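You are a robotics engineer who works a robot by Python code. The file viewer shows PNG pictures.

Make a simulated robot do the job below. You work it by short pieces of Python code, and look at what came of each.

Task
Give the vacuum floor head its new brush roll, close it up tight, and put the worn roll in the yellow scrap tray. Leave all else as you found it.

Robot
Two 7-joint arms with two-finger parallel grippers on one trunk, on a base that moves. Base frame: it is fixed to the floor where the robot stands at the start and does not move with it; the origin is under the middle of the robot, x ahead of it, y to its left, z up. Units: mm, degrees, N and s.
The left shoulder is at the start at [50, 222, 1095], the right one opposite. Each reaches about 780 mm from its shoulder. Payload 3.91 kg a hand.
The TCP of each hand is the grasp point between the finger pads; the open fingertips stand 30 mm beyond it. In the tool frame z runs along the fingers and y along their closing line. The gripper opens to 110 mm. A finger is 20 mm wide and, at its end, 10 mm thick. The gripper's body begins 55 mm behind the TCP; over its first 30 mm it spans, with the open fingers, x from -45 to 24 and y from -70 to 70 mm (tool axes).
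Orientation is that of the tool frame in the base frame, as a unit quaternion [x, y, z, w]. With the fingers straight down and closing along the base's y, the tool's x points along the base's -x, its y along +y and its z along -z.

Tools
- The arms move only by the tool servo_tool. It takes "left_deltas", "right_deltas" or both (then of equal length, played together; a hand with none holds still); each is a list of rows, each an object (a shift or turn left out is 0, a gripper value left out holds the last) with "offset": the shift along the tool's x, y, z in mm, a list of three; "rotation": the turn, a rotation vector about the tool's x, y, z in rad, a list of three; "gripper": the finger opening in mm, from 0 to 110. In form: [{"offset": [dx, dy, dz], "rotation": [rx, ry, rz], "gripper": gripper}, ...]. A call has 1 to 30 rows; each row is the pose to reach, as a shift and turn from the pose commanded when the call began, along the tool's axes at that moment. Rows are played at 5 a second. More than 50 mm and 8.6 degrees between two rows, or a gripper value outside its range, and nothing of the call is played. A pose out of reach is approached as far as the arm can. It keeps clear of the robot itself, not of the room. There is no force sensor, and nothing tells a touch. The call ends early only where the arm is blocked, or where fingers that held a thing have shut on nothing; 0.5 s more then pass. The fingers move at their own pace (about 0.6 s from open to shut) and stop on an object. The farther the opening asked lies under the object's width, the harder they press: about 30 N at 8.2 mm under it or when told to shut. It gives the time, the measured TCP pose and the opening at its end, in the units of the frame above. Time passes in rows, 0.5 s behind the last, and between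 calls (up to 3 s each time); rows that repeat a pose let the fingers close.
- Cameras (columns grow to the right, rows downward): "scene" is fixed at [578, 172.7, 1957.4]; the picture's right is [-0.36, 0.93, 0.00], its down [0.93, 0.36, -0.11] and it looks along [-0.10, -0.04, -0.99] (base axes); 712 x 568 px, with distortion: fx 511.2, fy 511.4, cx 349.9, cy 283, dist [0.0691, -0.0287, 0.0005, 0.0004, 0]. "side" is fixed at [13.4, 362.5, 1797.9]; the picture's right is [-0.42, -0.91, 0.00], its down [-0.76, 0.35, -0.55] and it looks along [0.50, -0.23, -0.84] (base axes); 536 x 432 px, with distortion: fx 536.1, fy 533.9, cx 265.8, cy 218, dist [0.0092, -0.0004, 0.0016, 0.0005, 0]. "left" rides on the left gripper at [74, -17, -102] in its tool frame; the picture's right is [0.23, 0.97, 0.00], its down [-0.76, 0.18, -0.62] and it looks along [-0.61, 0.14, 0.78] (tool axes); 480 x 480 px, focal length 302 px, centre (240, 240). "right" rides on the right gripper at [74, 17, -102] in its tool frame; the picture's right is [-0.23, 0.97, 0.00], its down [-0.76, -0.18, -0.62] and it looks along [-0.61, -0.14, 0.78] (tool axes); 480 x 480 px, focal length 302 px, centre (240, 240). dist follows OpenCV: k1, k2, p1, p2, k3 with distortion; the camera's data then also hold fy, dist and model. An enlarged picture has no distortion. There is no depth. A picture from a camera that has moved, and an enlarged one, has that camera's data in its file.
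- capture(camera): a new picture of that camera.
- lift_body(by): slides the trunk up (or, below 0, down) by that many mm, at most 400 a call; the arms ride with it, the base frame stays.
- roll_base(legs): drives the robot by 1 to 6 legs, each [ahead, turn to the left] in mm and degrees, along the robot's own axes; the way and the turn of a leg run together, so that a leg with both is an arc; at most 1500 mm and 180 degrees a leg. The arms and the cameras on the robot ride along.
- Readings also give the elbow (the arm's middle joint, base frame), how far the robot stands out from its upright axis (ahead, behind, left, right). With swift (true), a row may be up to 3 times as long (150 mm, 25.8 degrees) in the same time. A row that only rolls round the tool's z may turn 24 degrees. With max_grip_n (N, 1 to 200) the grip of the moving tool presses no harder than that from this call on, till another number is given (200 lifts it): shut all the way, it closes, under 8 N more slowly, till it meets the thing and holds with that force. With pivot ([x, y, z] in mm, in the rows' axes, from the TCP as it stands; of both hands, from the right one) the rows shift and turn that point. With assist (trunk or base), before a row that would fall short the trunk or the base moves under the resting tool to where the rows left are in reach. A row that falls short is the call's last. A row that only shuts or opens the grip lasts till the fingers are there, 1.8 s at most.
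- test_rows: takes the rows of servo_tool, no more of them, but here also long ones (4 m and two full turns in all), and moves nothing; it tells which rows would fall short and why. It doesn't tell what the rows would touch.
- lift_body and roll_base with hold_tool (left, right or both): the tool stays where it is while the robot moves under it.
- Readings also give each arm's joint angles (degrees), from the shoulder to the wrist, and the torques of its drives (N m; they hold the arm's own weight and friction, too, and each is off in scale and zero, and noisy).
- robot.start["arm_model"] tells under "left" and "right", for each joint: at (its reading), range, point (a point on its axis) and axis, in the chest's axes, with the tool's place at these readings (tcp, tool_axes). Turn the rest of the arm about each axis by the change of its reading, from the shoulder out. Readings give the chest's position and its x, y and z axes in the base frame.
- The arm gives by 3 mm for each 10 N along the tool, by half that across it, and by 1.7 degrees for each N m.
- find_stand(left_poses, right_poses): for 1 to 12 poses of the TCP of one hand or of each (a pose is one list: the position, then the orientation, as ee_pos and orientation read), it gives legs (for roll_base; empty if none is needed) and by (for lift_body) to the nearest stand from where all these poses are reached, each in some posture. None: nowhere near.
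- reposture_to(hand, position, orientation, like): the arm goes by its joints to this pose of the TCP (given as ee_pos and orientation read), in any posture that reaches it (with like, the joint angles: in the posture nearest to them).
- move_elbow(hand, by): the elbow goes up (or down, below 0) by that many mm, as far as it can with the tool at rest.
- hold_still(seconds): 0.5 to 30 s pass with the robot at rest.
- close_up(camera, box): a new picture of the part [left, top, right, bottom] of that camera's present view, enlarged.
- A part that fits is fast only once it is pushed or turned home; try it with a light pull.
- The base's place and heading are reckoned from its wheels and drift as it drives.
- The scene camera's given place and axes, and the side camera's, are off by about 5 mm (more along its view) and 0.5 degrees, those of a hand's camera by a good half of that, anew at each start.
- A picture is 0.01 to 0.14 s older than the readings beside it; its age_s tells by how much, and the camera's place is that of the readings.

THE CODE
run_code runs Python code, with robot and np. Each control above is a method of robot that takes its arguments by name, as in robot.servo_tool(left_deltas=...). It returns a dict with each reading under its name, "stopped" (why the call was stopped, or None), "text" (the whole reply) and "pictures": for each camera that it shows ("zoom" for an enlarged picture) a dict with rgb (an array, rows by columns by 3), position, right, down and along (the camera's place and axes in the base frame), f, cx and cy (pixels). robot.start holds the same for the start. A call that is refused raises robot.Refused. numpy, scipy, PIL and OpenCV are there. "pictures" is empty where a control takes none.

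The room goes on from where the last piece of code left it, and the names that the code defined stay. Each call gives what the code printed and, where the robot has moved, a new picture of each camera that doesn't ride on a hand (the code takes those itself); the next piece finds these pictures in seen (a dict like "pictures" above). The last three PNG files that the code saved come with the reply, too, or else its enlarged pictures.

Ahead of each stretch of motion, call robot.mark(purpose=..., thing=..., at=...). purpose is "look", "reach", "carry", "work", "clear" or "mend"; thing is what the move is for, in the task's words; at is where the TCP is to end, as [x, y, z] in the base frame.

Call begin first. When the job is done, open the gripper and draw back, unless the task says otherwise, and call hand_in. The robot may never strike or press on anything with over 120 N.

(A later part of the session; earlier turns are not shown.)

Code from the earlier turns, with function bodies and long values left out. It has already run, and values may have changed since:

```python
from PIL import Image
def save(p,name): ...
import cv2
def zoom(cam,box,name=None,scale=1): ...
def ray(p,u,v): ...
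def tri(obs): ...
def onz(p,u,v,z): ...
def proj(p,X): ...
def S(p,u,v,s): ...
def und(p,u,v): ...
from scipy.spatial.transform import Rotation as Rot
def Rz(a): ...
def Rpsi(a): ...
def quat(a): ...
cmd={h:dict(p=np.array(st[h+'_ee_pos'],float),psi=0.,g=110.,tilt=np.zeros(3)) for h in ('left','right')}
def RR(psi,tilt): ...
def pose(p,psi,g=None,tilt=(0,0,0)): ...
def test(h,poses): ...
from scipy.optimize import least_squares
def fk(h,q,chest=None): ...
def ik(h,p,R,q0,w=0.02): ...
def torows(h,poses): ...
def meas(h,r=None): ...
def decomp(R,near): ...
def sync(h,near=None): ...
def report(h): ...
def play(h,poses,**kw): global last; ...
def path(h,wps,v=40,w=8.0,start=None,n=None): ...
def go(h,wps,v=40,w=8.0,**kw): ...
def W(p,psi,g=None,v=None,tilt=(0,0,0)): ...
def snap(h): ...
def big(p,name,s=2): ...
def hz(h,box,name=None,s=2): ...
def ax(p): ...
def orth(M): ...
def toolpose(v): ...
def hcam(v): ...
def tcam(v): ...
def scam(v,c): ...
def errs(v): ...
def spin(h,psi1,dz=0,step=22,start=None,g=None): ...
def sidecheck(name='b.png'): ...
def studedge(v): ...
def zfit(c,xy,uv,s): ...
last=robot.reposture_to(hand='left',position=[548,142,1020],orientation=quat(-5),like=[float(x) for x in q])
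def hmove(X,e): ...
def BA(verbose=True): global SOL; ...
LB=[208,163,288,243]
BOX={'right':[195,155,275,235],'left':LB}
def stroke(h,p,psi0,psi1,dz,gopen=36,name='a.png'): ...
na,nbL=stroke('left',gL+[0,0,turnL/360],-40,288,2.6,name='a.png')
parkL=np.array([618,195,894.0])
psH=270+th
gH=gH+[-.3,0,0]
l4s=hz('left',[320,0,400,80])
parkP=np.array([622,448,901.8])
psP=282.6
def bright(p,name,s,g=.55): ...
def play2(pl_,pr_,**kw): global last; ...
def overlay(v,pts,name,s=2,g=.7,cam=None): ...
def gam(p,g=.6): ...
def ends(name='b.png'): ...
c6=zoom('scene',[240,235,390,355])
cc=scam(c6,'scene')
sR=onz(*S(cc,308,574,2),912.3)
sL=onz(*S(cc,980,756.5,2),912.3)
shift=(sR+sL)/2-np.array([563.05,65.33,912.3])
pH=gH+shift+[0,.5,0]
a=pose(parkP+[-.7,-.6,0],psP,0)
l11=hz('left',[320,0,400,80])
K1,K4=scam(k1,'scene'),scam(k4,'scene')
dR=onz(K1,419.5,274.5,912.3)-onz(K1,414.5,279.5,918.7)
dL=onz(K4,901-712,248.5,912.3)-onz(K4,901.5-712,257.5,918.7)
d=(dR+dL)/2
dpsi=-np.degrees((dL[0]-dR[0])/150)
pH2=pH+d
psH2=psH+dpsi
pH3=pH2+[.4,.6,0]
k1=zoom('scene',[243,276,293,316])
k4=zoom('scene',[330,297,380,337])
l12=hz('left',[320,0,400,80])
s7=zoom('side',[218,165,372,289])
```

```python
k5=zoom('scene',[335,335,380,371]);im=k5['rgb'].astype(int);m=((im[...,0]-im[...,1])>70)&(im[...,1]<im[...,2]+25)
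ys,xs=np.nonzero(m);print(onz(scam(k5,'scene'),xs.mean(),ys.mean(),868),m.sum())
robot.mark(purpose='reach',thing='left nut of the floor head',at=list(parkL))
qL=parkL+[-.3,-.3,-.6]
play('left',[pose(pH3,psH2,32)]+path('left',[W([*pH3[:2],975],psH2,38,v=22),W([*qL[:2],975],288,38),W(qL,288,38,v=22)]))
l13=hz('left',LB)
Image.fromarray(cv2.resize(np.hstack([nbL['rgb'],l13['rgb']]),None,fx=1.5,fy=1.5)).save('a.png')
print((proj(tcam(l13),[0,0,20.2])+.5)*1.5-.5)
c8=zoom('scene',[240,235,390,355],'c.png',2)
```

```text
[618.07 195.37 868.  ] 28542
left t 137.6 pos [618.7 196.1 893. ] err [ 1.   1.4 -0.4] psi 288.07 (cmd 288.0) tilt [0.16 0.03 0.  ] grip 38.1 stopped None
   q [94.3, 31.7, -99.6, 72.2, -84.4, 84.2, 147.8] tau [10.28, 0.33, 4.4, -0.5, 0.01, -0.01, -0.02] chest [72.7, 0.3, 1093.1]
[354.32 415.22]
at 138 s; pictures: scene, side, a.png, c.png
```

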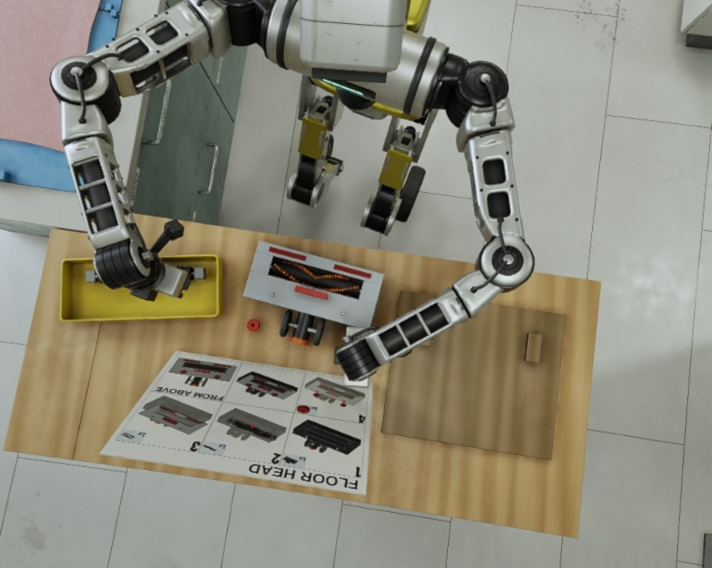

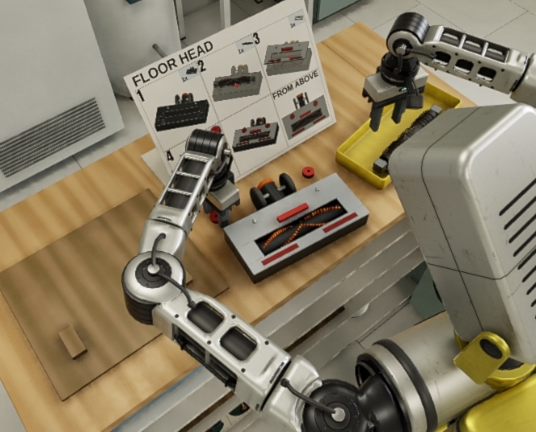

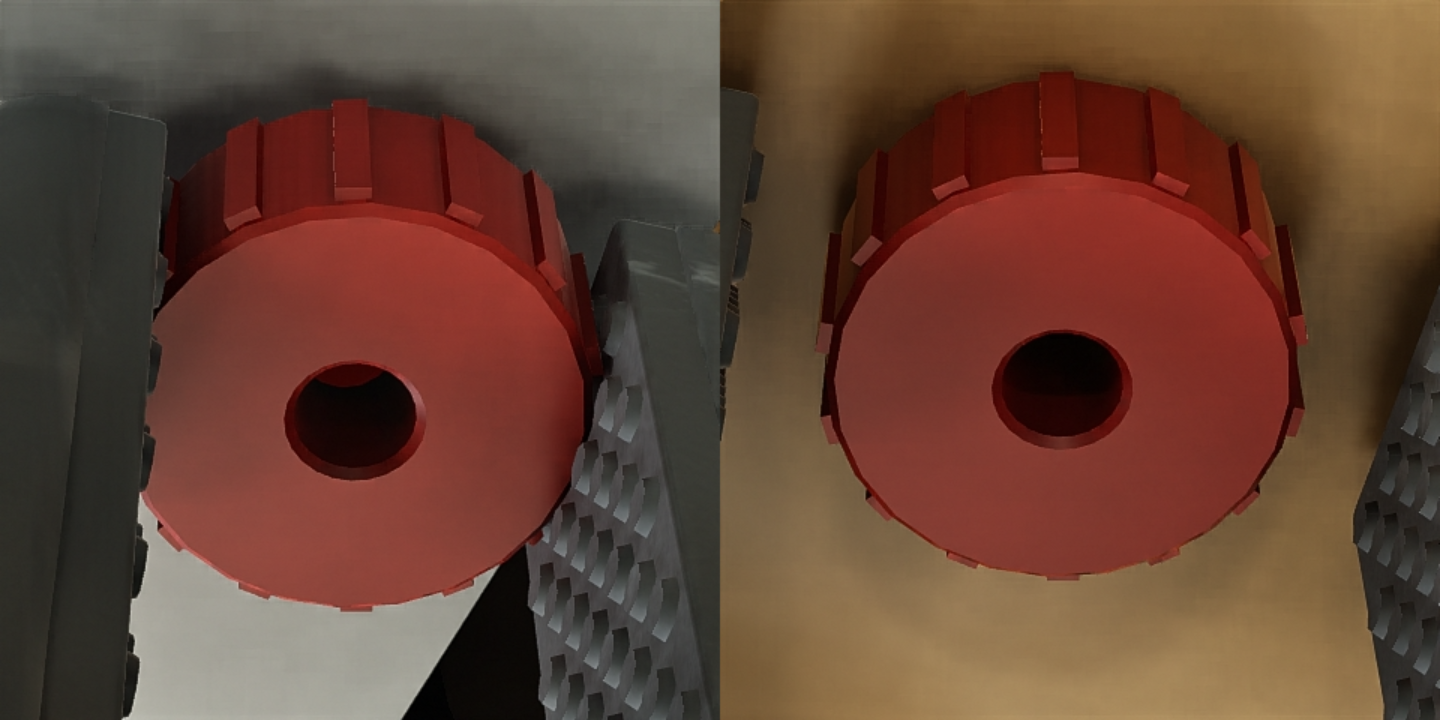

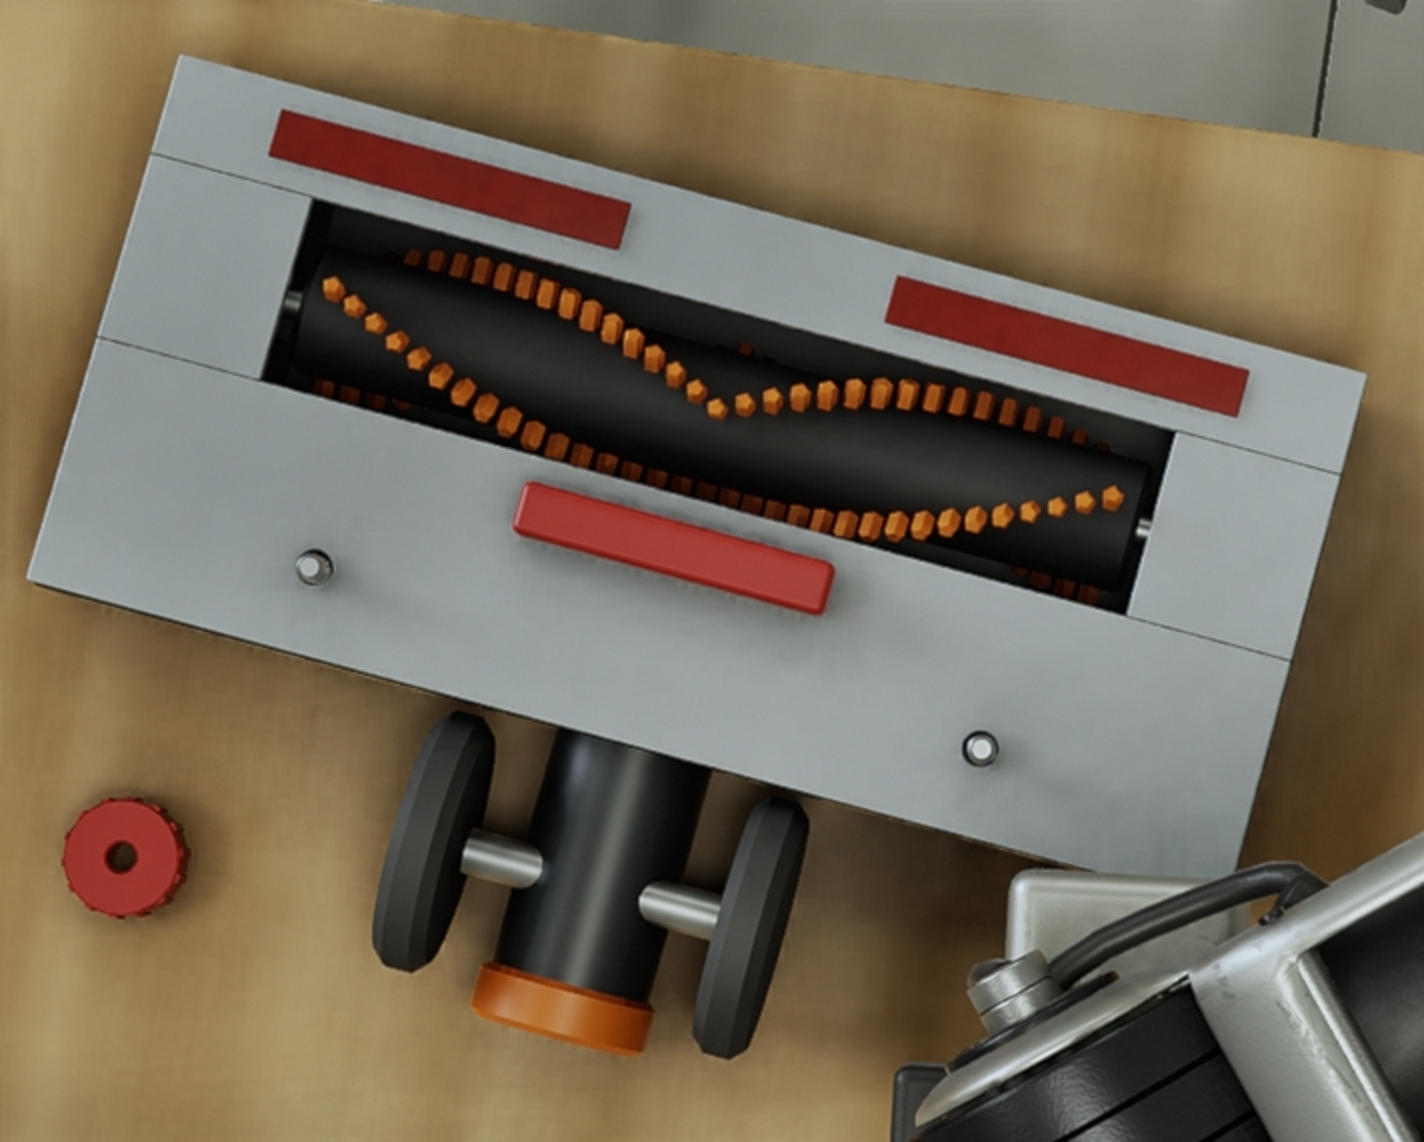

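```python
cc=scam(c8,'scene');sR=onz(*S(cc,310.5,566,2),912.3);sL=onz(*S(cc,982,748,2),912.3);print(sR,sL)
def nutshift(v,ref,now,zs=(20.2,31.6,21.2,31.6,31.6)):
    T=tcam(v);X=[onz(*S(T,*a,1.5),z) for a,z in zip(ref,zs)]
    s=least_squares(lambda d:np.concatenate([(proj(T,x+d)+.5)*1.5-.5-b for x,b in zip(X,now)]),np.zeros(3));return X[0]+s.x,s.fun
n,res=nutshift(l13,[(355,420),(349,99),(356,611),(258,117),(581,253)],[(342,389.5),(337,71),(343,580),(246,90),(567,224)]);print(n,res)
qL2=qL+Rpsi(288)@np.array([n[0],n[1],0])*.85
assert np.linalg.norm(n[:2])<2.5
robot.mark(purpose='carry',thing='left nut of the floor head',at=[sL[0],sL[1],938.5])
a=pose(qL2,288,0);hL=np.array([sL[0]-.5,sL[1],948.5])
play('left',[pose(qL2,288,33),a]+path('left',[W([*qL2[:2],964],288,v=24),W([*hL[:2],964],288,v=25),W(hL,288,v=7)],start=a))
l14=hz('left',LB);l15=hz('left',[90,0,380,290],'b.png')
Image.fromarray(cv2.resize(np.hstack([nbL['rgb'],l14['rgb']]),None,fx=1.5,fy=1.5)).save('a.png')
s8=zoom('side',[228,190,288,238],'c.png',2)
```

```text
[566.35 -10.44 912.3 ] [550.81 138.63 912.3 ]
[ 0.11 -0.67 22.43] [ 0.13 -0.42 -0.76  0.21  0.88  0.21  0.14 -0.84 -0.36  0.88]
left t 140.8 pos [550.9 139.9 947.8] err [ 0.59  1.27 -0.7 ] psi 288.07 (cmd 288.0) tilt [0.16 0.03 0.  ] grip 24.0 stopped None
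   q [101.1, 33.2, -97.6, 91.0, -80.9, 88.5, 165.0] tau [9.26, 0.31, 4.61, -0.65, -0.03, -0.05, 0.05] chest [72.9, -0.8, 1096.5]
at 141 s; pictures: scene, side, b.png, a.png, c.png
```

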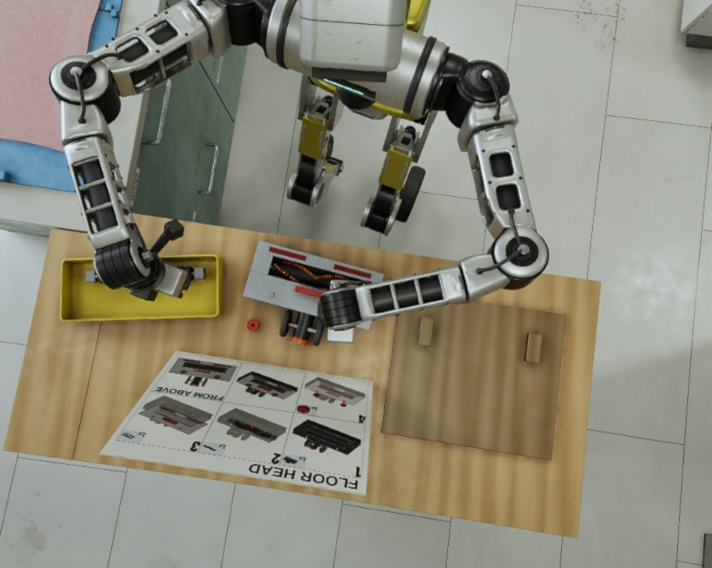

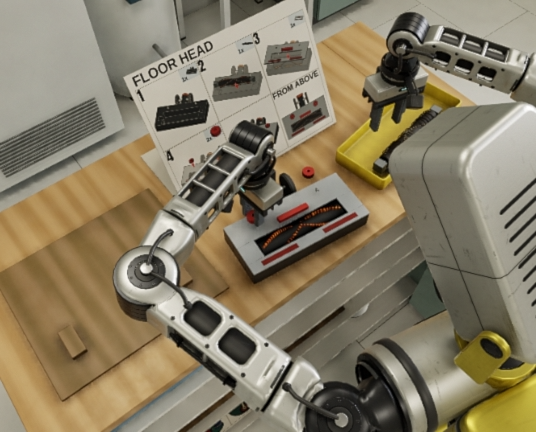

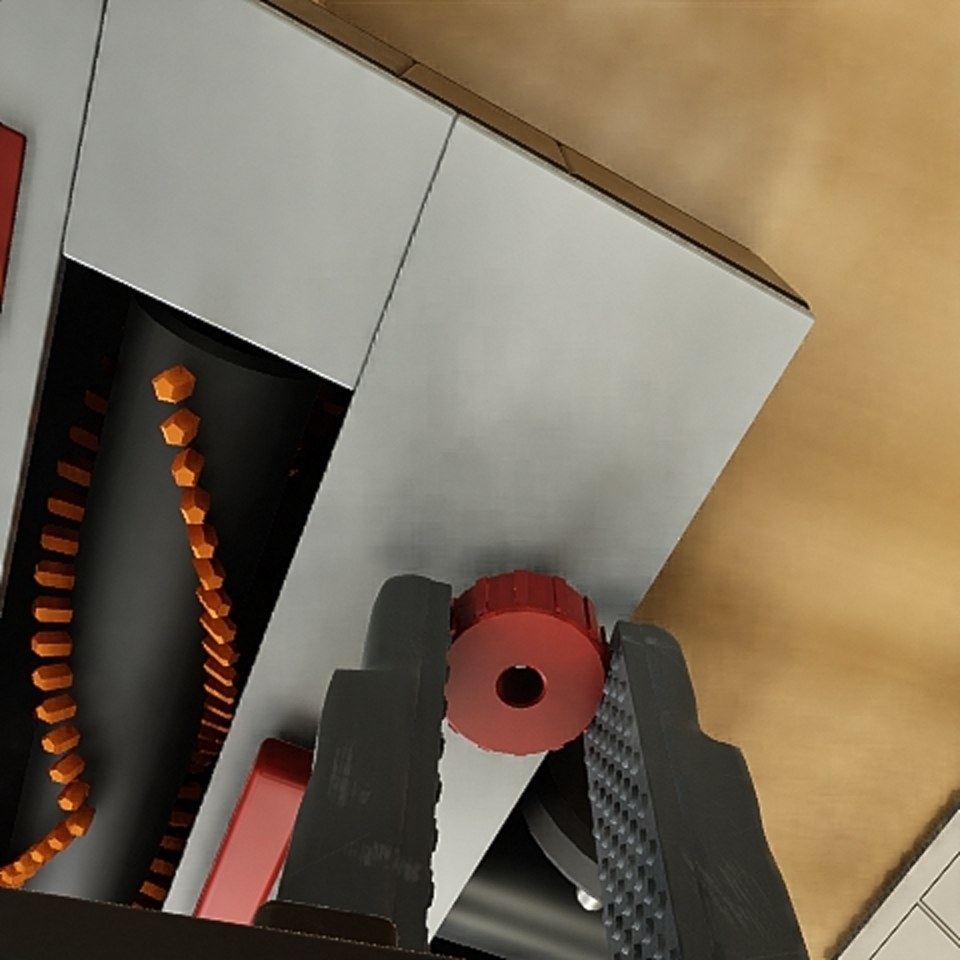

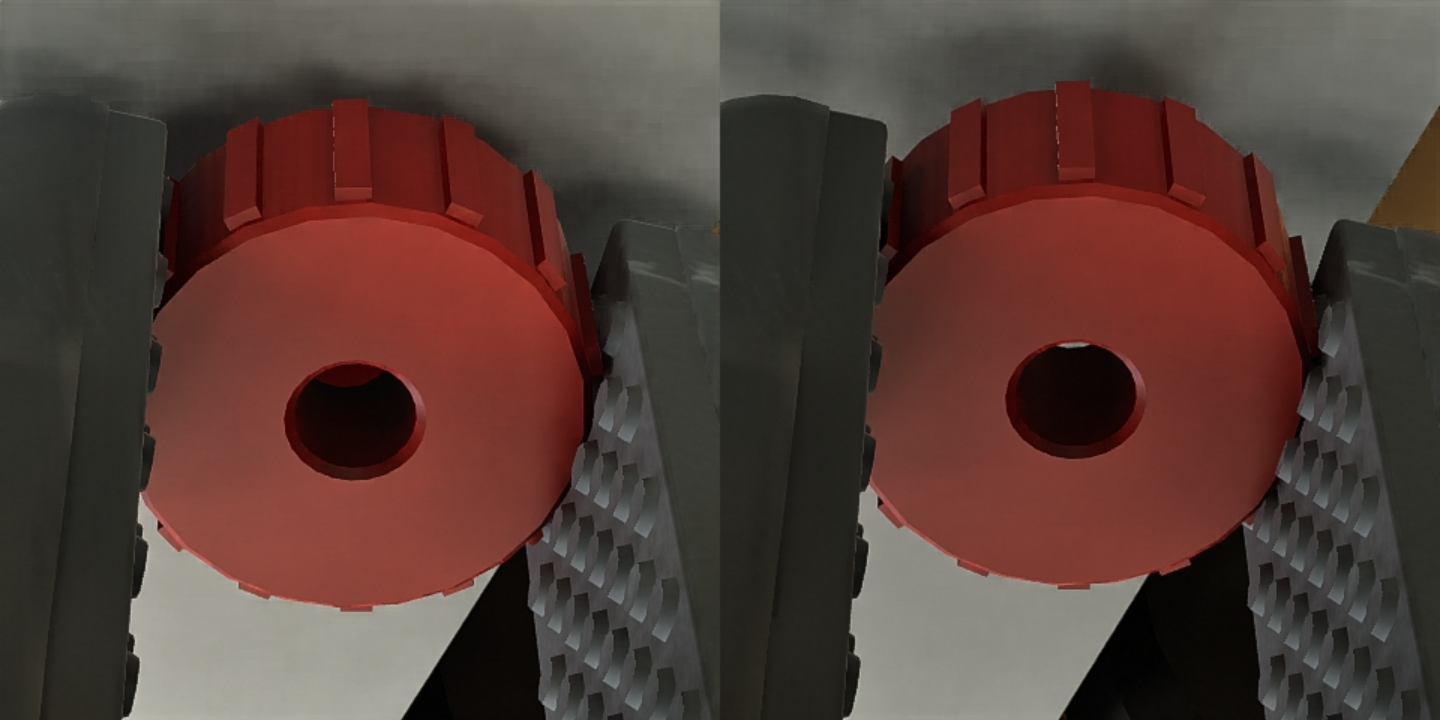

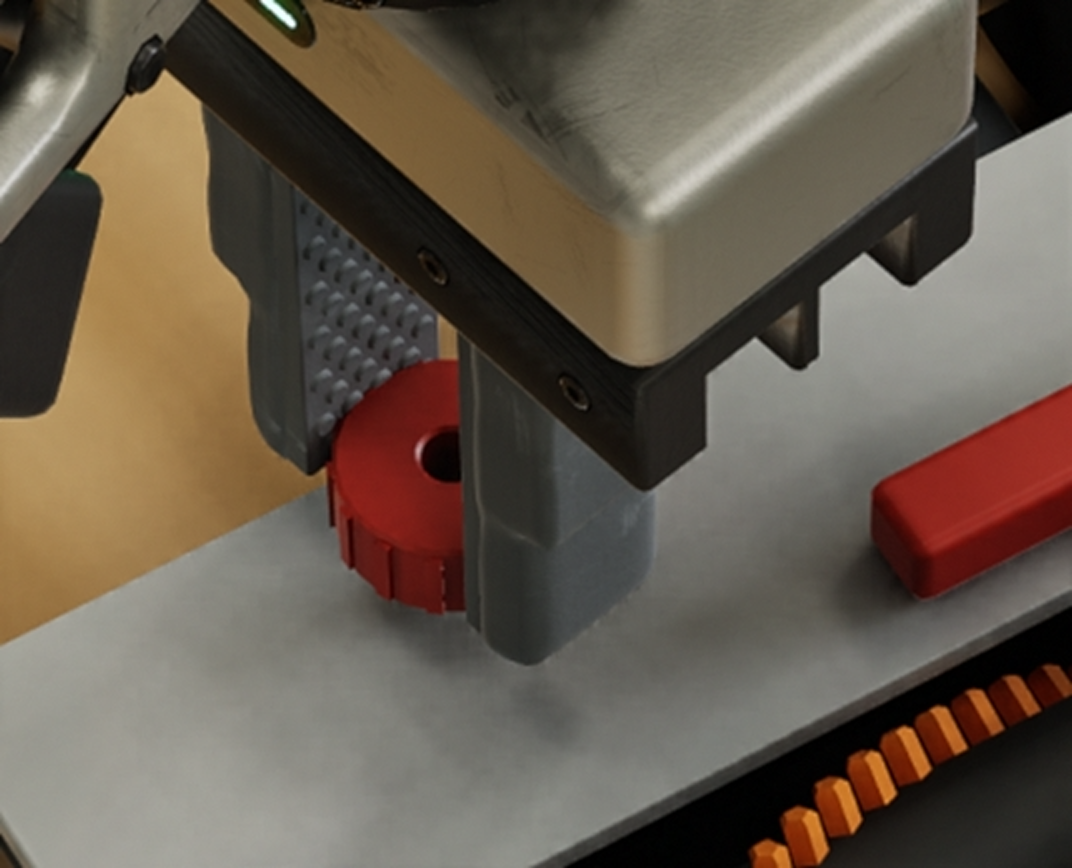

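```python
def platefit(c,o,s):
    r=least_squares(lambda e:np.concatenate([(proj(c,hmove(SOL['P'+k],e))+.5)*s-.5-uv for k,uv in o.items()]),np.zeros(3));return r.x,np.abs(r.fun).max()
PE,e=platefit(cc,{'NR':(181,53),'NL':(1367,374),'FR':(27,577),'eFL':(1291,660),'eNL':(1341,474),'wNL':(1176,431),'wFL':(1127,615),'wNR':(312,198),'wFR':(261,380)},2);print(PE,e)
def studintool(v,o,stud,s=2):
    T=tcam(v);t0,R0_=toolpose(v)
    def pz(x): return t0+x[:3],Rot.from_rotvec(np.radians(x[3:])).as_matrix()@R0_
    def f(x):
        t,R=pz(x);return np.r_[np.concatenate([((proj(T,R.T@(hmove(SOL['P'+k],PE)-t))+.5)*s-.5-uv)/1.2 for k,uv in o.items()]),x/[1.5,1.5,.7,.15,.15,.15]]
    r=least_squares(f,np.zeros(6));t,R=pz(r.x);return R.T@(stud-t),t,np.abs(r.fun).max()
st_,t,e=studintool(l15,{'FL':(814,321),'eFL':(455,117),'wFL':(354,389),'wNL':(64,254)},sL);print(st_,t,e)
n,res=nutshift(l14,[(355,420),(349,99),(356,611),(258,117),(581,253)],[(355.5,398.5),(352,80),(354,589),(261,98),(582,235)]);print(n,res)
print(Rpsi(288)@(st_-n), onz(*S(scam(s8,'side'),444,454,2),t[2]-n[2]))
```

```text
[-5.43 -1.31 -0.  ] 1.9377492134631211
[-0.96 -1.06 36.43] [551.53 139.83 948.73] 1.9501434175454335
[ 0.03  0.14 21.87] [ 0.83  0.21 -1.63  0.2   3.24  0.61 -0.96  0.15 -1.36 -1.19]
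[ -0.84  -1.31 -14.56] [551.48 140.29 926.86]
at 141 s; pictures: none, as the robot has not moved
```

```python
gL=hL+[-.6,-1.1,0]
play('left',[pose([*gL[:2],z],288) for z in (947.5,945.5,943,940.5,938.5)])
l16=hz('left',LB);l17=hz('left',[90,0,380,290],'b.png')
Image.fromarray(cv2.resize(np.hstack([l14['rgb'],l16['rgb']]),None,fx=1.5,fy=1.5)).save('a.png')
```

```text
left t 142.1 pos [550.6 138.  940.5] err [0.89 0.47 2.  ] psi 288.14 (cmd 288.0) tilt [ 0.25 -0.04  0.  ] grip 24.0 stopped None
   q [100.3, 33.1, -98.0, 91.4, -81.7, 87.7, 165.5] tau [7.5, -1.29, 3.93, -0.32, 0.14, -0.76, 0.02] chest [72.5, -0.6, 1096.6]
at 142 s; pictures: scene, side, b.png, a.png
```

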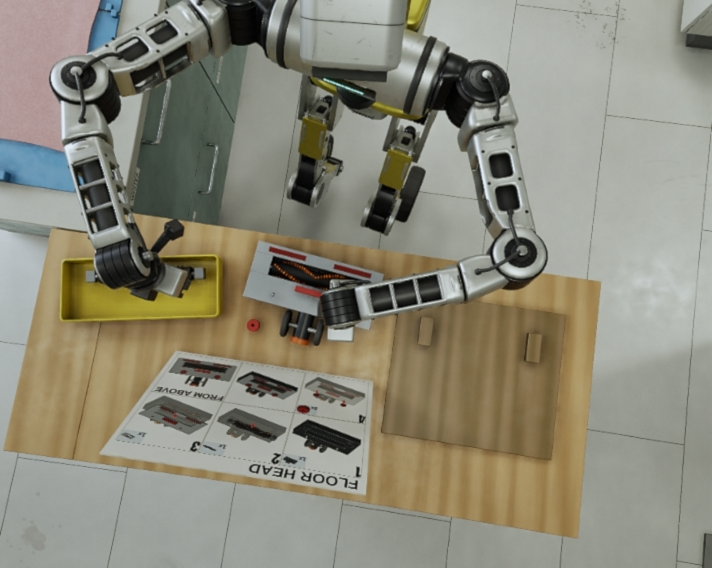

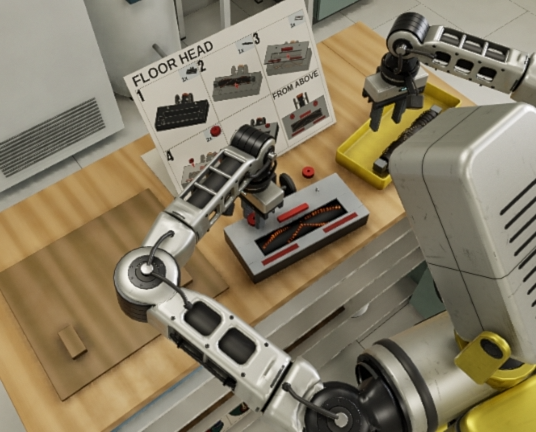

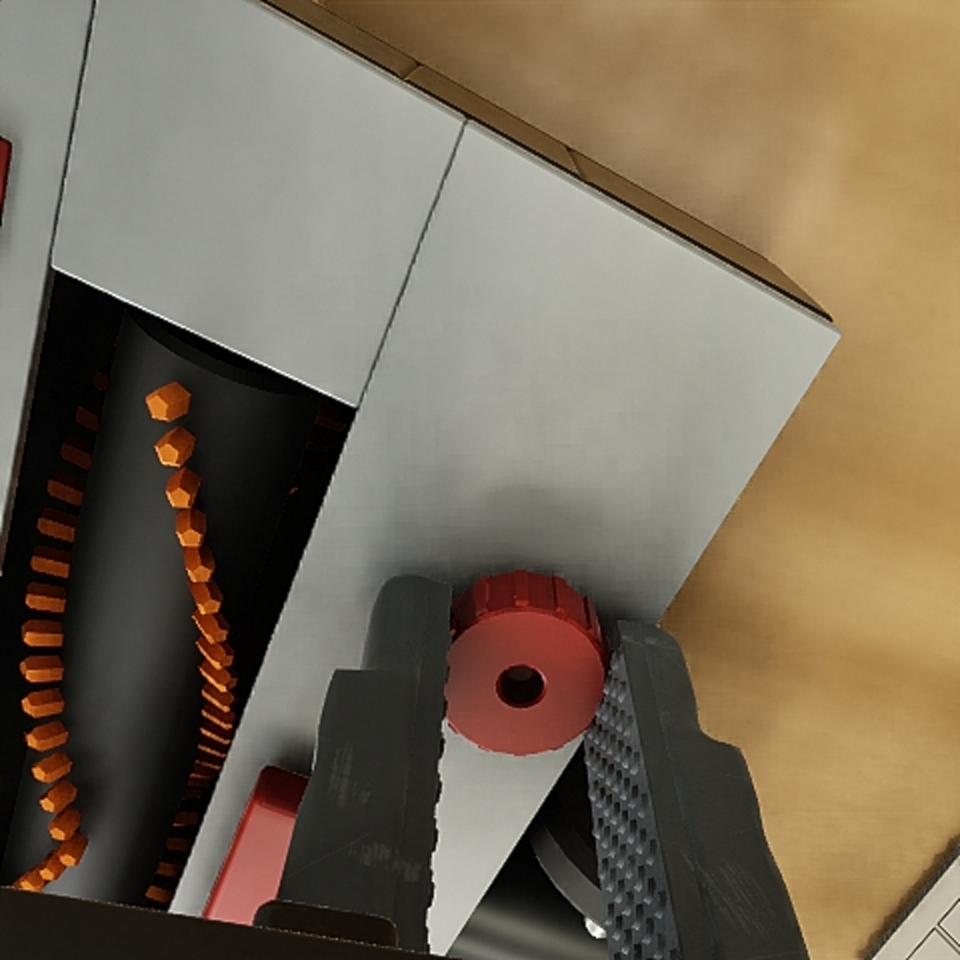

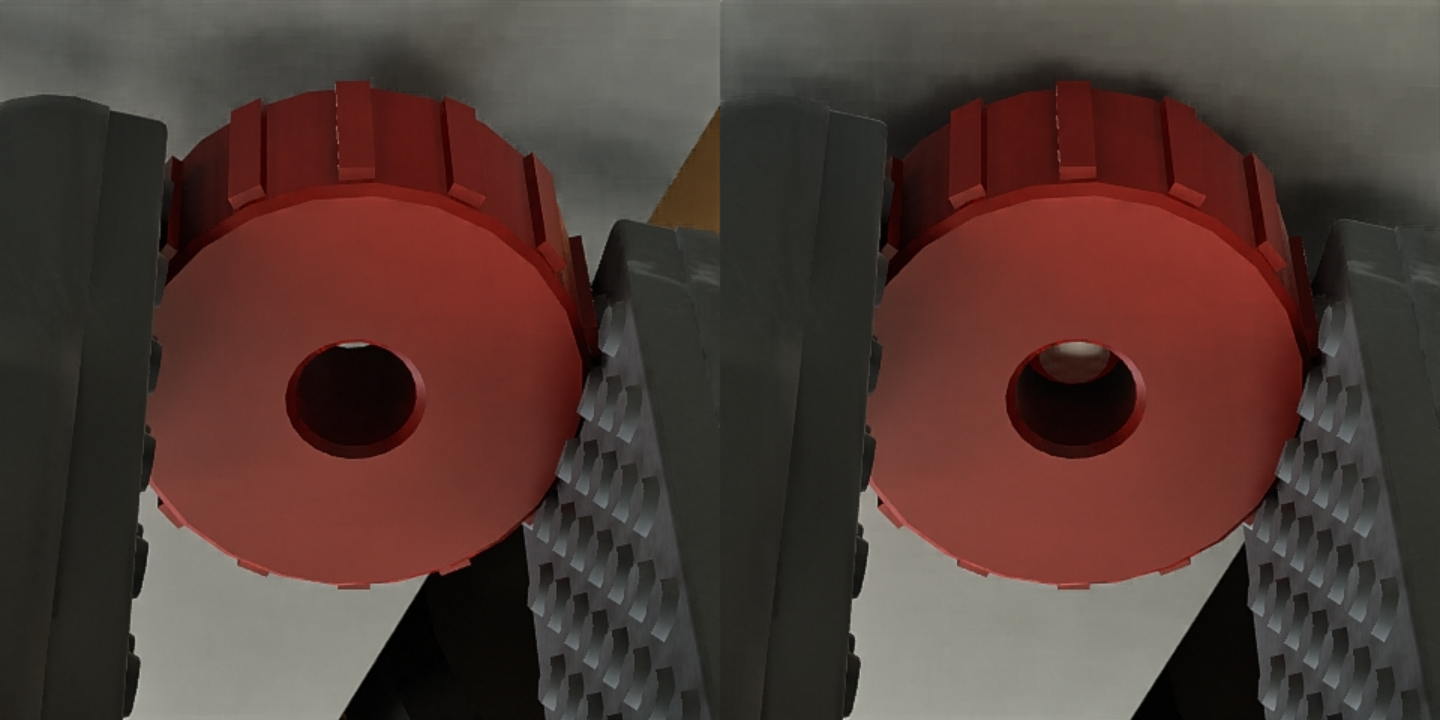

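```python
robot.mark(purpose='work',thing='left nut of the floor head',at=[gL[0],gL[1],935])
play('left',spin('left',-40,-.6,23.6));onL=328
l18=hz('left',LB)
Image.fromarray(cv2.resize(np.hstack([l16['rgb'],l18['rgb']]),None,fx=1.5,fy=1.5)).save('a.png')
def scenecheck(name='b.png',ref=None):
    z=zoom('scene',[240,235,390,355]);ref=ref or c8
    Image.fromarray(cv2.resize((z['rgb']//2+ref['rgb']//2),None,fx=1.5,fy=1.5)).save(name);return z
scenecheck();
```

```text
left t 145.5 pos [549.5 138.3 938.4] err [-0.21  0.77  0.5 ] psi -39.99 (cmd -40.0) tilt [-0.18  0.19  0.  ] grip 23.9 stopped None
   q [93.2, 33.6, -88.2, 91.4, -87.1, 93.4, -162.1] tau [8.15, -1.06, 4.1, 1.15, 0.38, -0.01, -0.01] chest [73.0, -0.7, 1096.4]
at 145 s; pictures: scene, side, a.png, b.png
```

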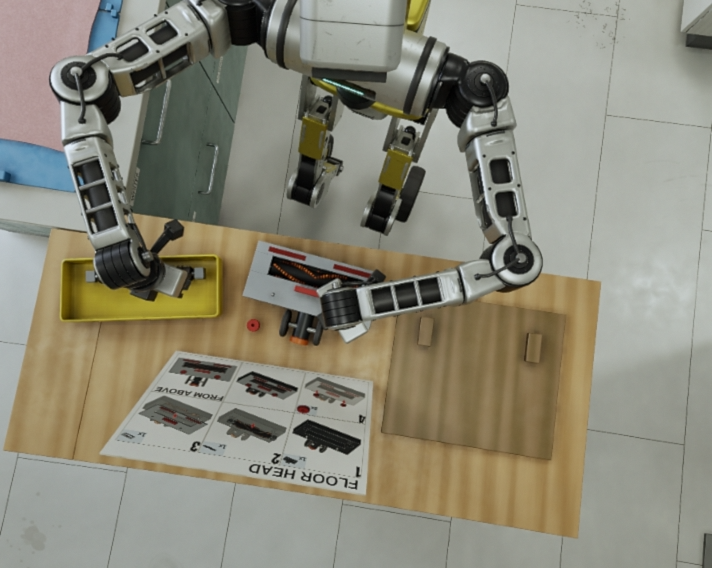

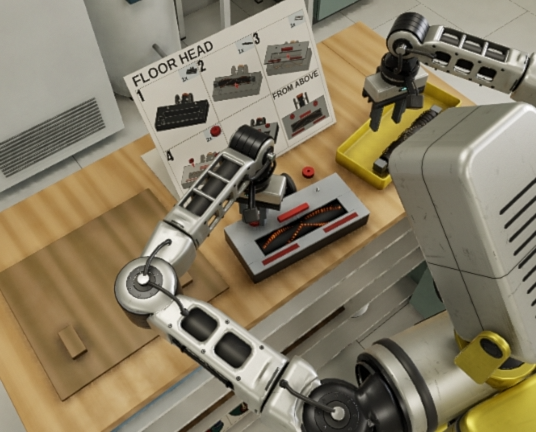

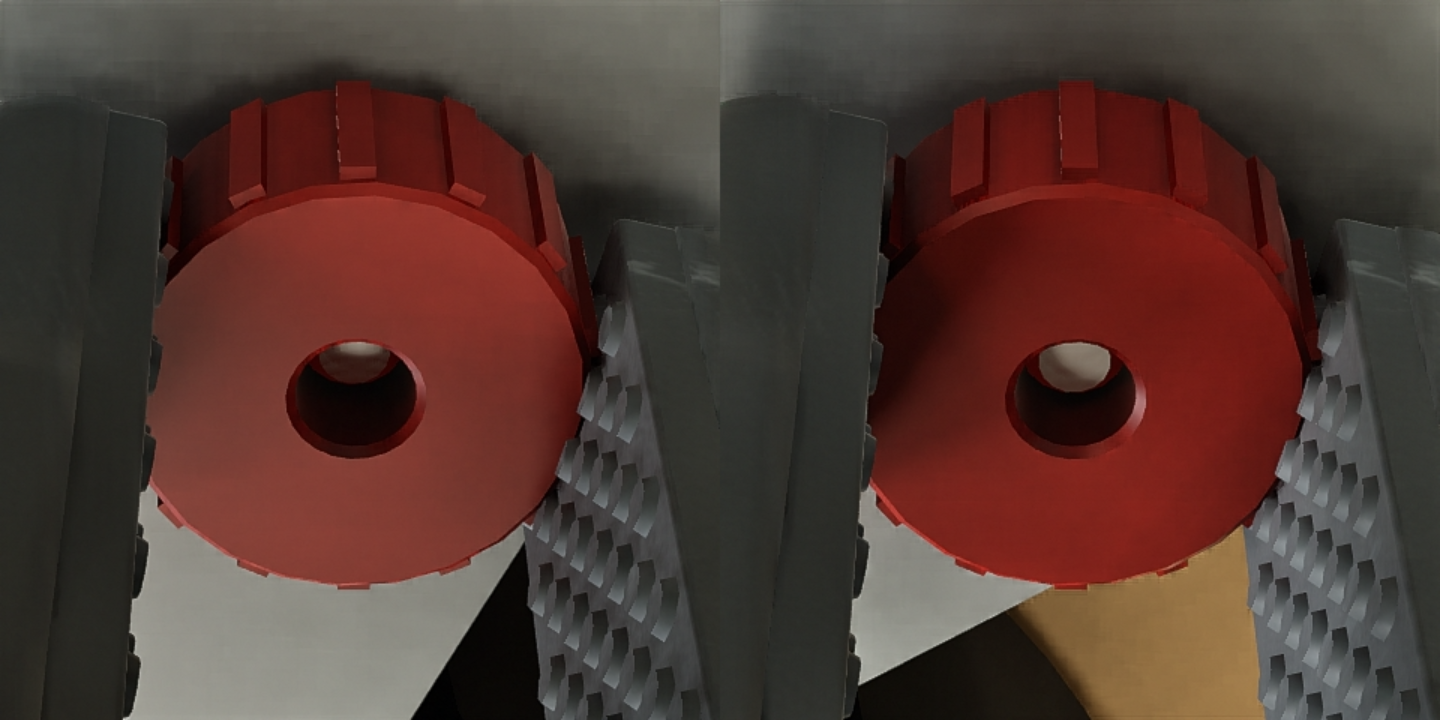

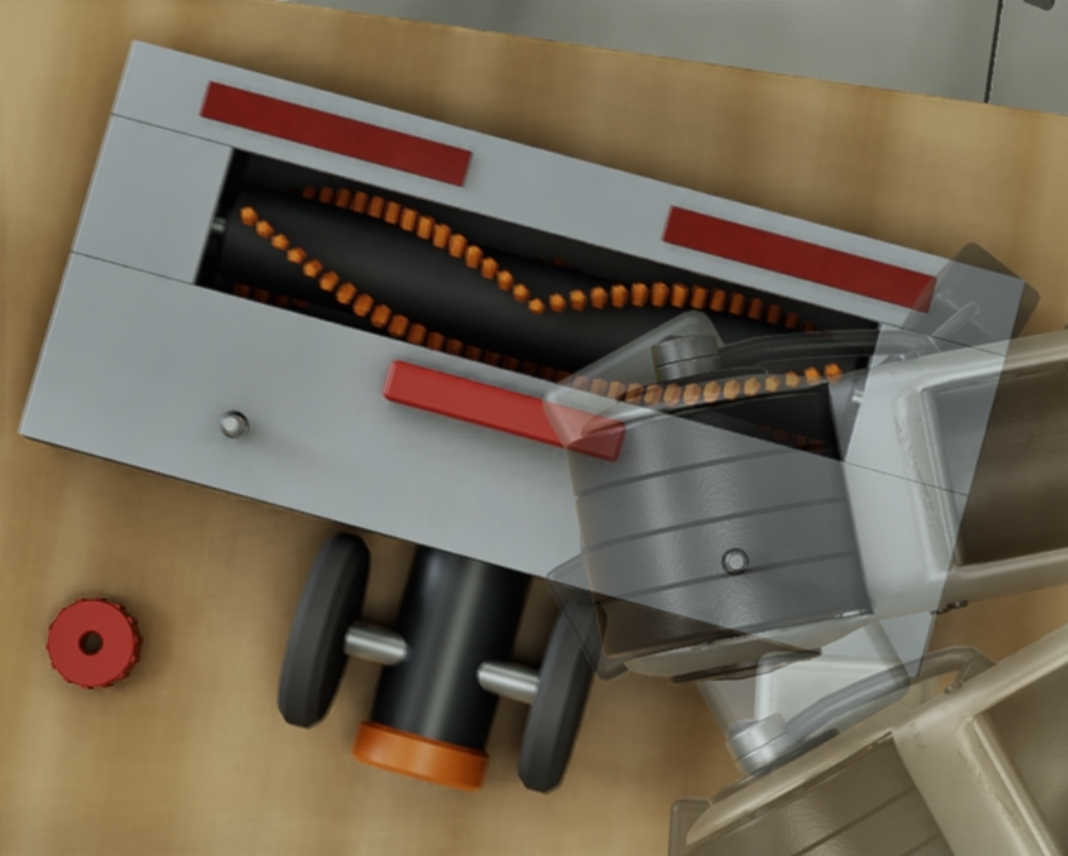

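```python
gL[:2]=[550.0,137.9]
for nm in ('a.png','c.png'):
    na,nb=stroke('left',[*gL[:2],934.6+(1080-onL)/360],288,-40,-1.2,name=nm);onL+=328
scenecheck();
```

```text
left t 149.8 pos [549.9 138.2 937.1] err [-0.1   0.3   0.41] psi 287.98 (cmd 288.0) tilt [-0.03  0.16  0.  ] grip 23.9 stopped None
   q [100.4, 33.2, -98.3, 91.4, -81.2, 87.3, 165.1] tau [9.19, 0.29, 4.64, -0.32, 0.0, -0.06, 0.03] chest [74.1, -0.0, 1094.6]
left t 153.2 pos [549.4 137.8 935.9] err [-0.6  -0.1   0.41] psi -40.13 (cmd -40.0) tilt [0.04 0.11 0.  ] grip 23.6 stopped None
   q [93.8, 33.7, -89.5, 91.7, -86.7, 92.5, -162.2] tau [8.92, -0.38, 4.75, -0.43, 0.08, 0.21, 0.07] chest [74.1, -0.1, 1095.1]
left t 157.6 pos [550.7 138.6 936.5] err [0.7  0.7  0.72] psi 288.23 (cmd 288.0) tilt [-0.07 -0.09 -0.  ] grip 24.6 stopped None
   q [99.8, 33.3, -97.6, 91.8, -82.1, 87.4, 165.7] tau [9.34, 0.1, 4.76, -0.56, 0.17, 0.05, -0.02] chest [72.7, -0.1, 1093.6]
left t 161.0 pos [550.3 138.4 934.6] err [0.3  0.5  0.02] psi -40.13 (cmd -40.0) tilt [ 0.18 -0.19  0.  ] grip 24.6 stopped None
   q [93.0, 33.5, -88.6, 91.7, -87.6, 93.1, -161.9] tau [8.47, -0.84, 4.48, -0.08, 0.05, -0.52, -0.02] chest [72.3, 0.0, 1093.9]
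at 161 s; pictures: scene, side, a.png, c.png, b.png
```

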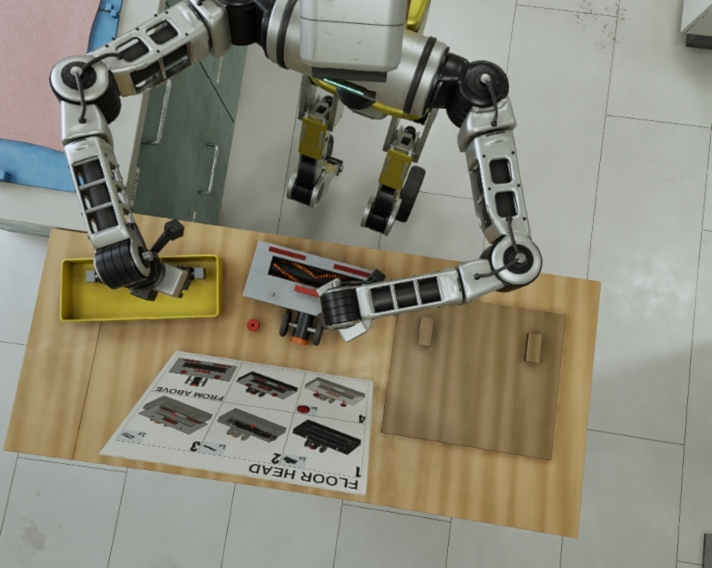

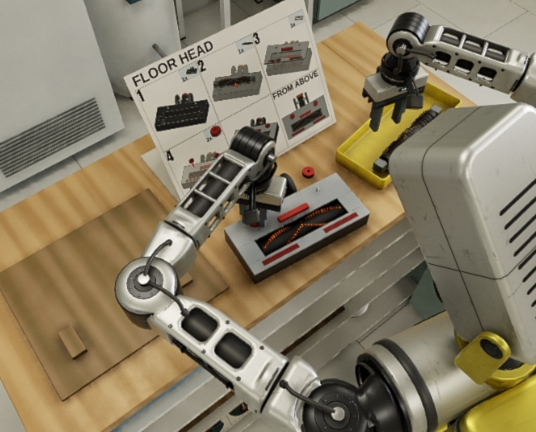

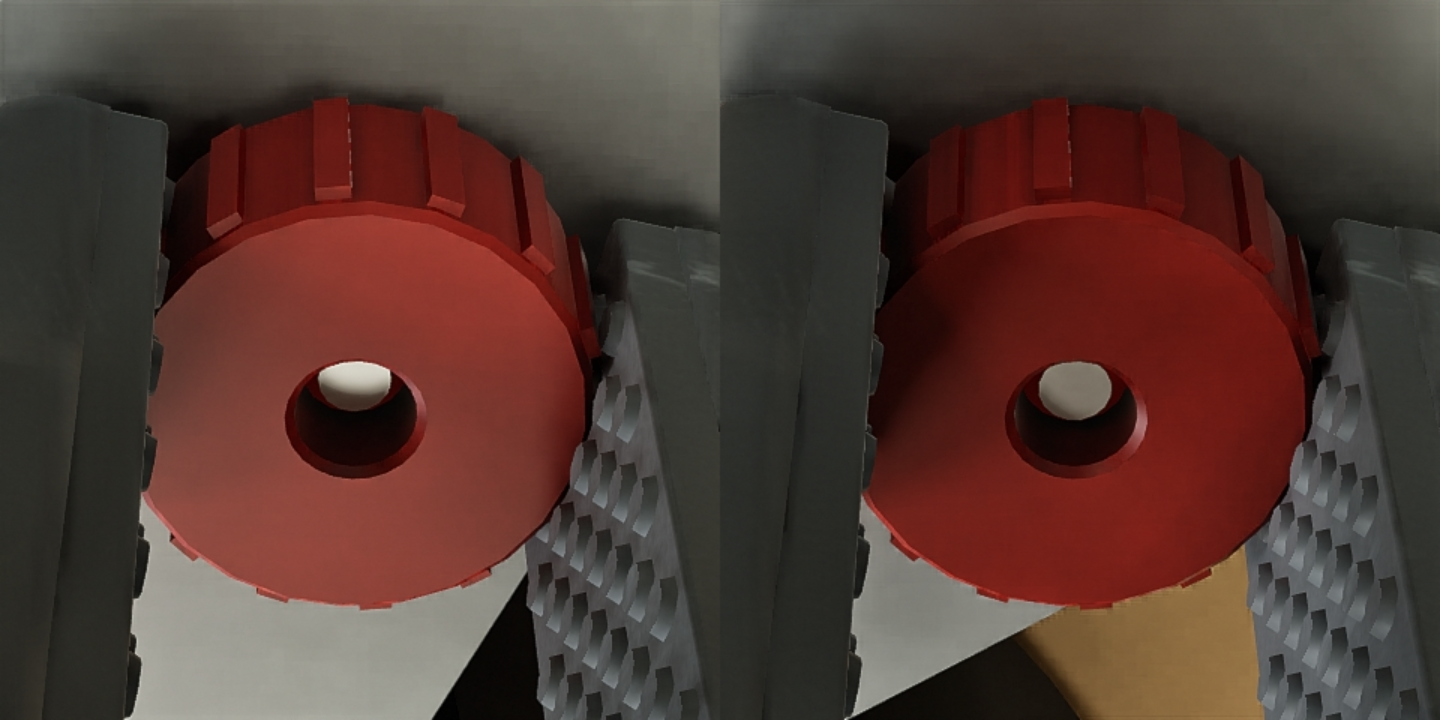

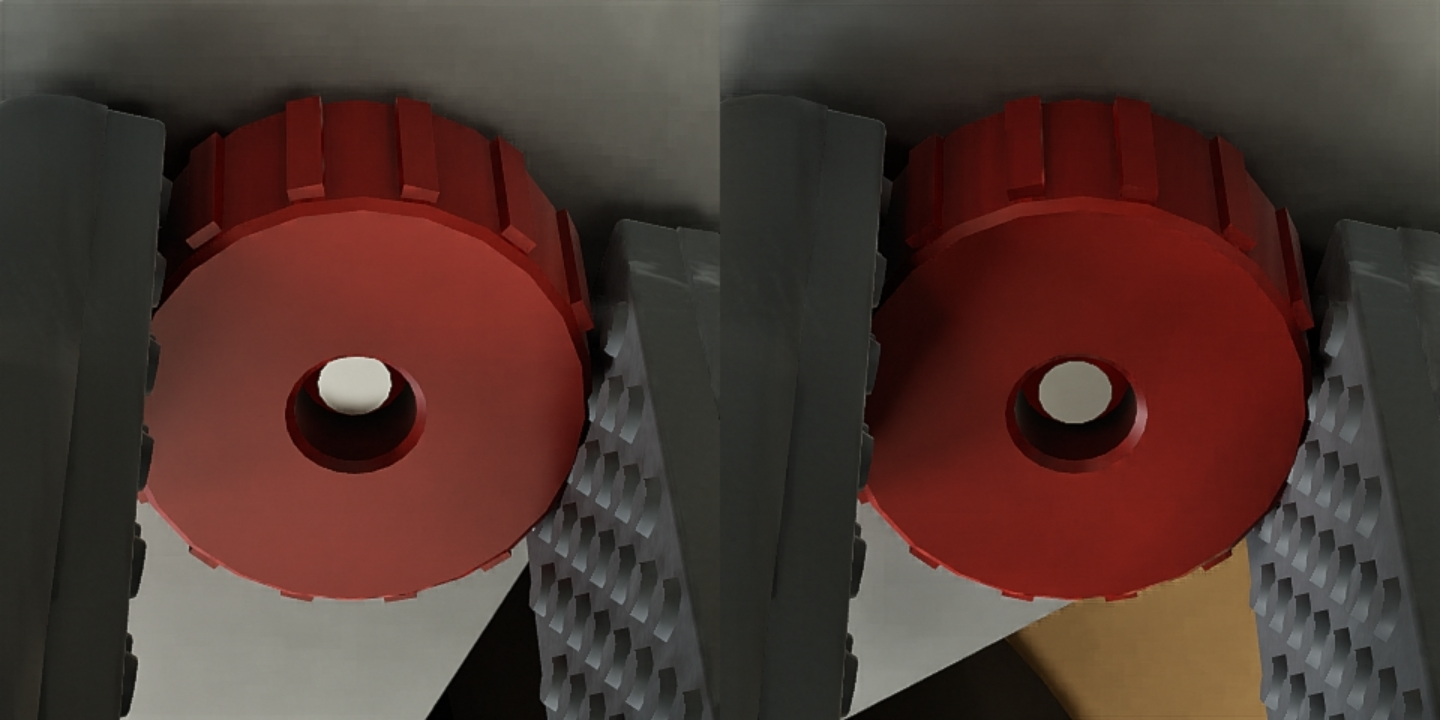

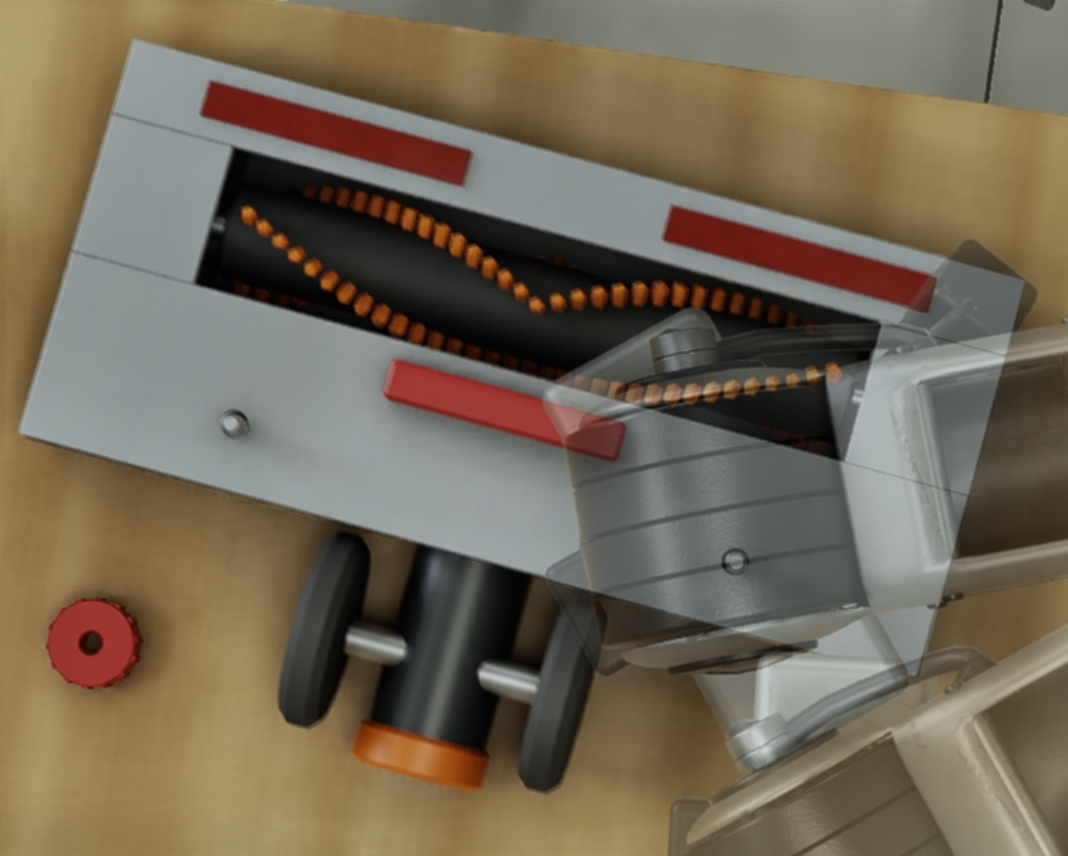

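```python
def track(a,b,box,pad=60):
    x0,y0,x1,y1=box;A=cv2.cvtColor(a['rgb'],cv2.COLOR_RGB2GRAY);B=cv2.cvtColor(b['rgb'],cv2.COLOR_RGB2GRAY)
    B=cv2.copyMakeBorder(B,pad,pad,pad,pad,cv2.BORDER_REPLICATE)
    r=cv2.matchTemplate(B[y0:y1+2*pad,x0:x1+2*pad],A[y0:y1,x0:x1],cv2.TM_CCOEFF_NORMED);_,mx,_,l=cv2.minMaxLoc(r)
    return np.array(l)-pad,mx
def state(h,z0,nprev,hbox):
    z=zoom('scene',[240,235,390,355]);n=hz(h,BOX[h])
    d,m=track(z0,z,hbox);s,m2=track(nprev,n,(150,75,350,145),30)
    print('   head px',d,round(m,2),'rib px',s,round(m2,2),'tau7',last[h+'_joint torques'][6]);return np.linalg.norm(d),abs(s[0]),abs(last[h+'_joint torques'][6]),n
HBR=(60,15,200,120)
na,nb=stroke('left',[*gL[:2],934.9],190,110,-.6);onL+=80
d,s,tq,n=state('left',c8,na,HBR)
while d<4 and s<5 and tq<.25 and cmd['left']['psi']>-25:
    c=cmd['left'];play('left',[pose(c['p'],c['psi']-6),pose(c['p']+[0,0,-.04],c['psi']-12)]);onL+=12
    d,s,tq,n=state('left',c8,n,HBR)
print(onL)
Image.fromarray(cv2.resize(np.hstack([na['rgb'],n['rgb']]),None,fx=1.5,fy=1.5)).save('a.png');scenecheck();
```

```text
left t 164.5 pos [550.3 137.  934.9] err [ 0.3 -0.9  0. ] psi 189.76 (cmd 190.0) tilt [-0.13  0.22  0.  ] grip 24.9 stopped None
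   q [97.8, 33.5, -94.9, 91.5, -83.3, 89.2, 67.3] tau [9.16, 0.09, 4.76, -0.53, 0.03, 0.03, -0.03] chest [72.9, 1.1, 1092.7]
left t 165.9 pos [549.9 136.6 934.7] err [-0.1 -1.3  0.4] psi 109.95 (cmd 110.0) tilt [0.2  0.28 0.  ] grip 24.9 stopped None
   q [95.3, 33.5, -91.5, 91.5, -85.4, 91.5, -12.1] tau [9.12, -0.56, 4.97, -0.43, 0.07, -0.09, -0.03] chest [72.9, 1.2, 1092.7]
   head px [-2 -1] 0.99 rib px [ 0 -3] 0.77 tau7 -0.03
left t 166.7 pos [551.3 137.8 935.2] err [ 1.3  -0.1   0.94] psi 98.19 (cmd 98.0) tilt [0.24 0.1  0.  ] grip 24.9 stopped None
   q [95.0, 33.4, -91.1, 91.2, -85.7, 91.8, -24.1] tau [9.5, 0.19, 4.79, -0.38, -0.23, -0.02, 0.0] chest [72.8, 1.0, 1092.7]
   head px [0 0] 0.99 rib px [0 0] 0.95 tau7 0.0
left t 167.6 pos [551.2 137.8 935.2] err [ 1.2  -0.1   0.98] psi 86.44 (cmd 86.0) tilt [0.09 0.24 0.  ] grip 24.9 stopped None
   q [94.7, 33.5, -91.1, 91.3, -86.0, 91.5, -35.8] tau [8.53, 0.85, 3.93, -0.05, -0.12, 0.49, -0.18] chest [73.0, 0.7, 1095.7]
   head px [0 0] 0.99 rib px [0 0] 0.95 tau7 -0.18
left t 168.4 pos [551.2 138.1 935.1] err [1.2  0.2  0.92] psi 74.56 (cmd 74.0) tilt [0.09 0.07 0.  ] grip 24.9 stopped None
   q [94.4, 33.5, -90.7, 91.4, -86.3, 91.7, -47.8] tau [8.46, 0.28, 4.33, 0.28, -0.01, -0.05, -0.21] chest [72.9, 1.0, 1095.7]
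   head px [0 0] 0.99 rib px [-11  -3] 0.8 tau7 -0.21
1100
at 168 s; pictures: scene, side, a.png, b.png
```

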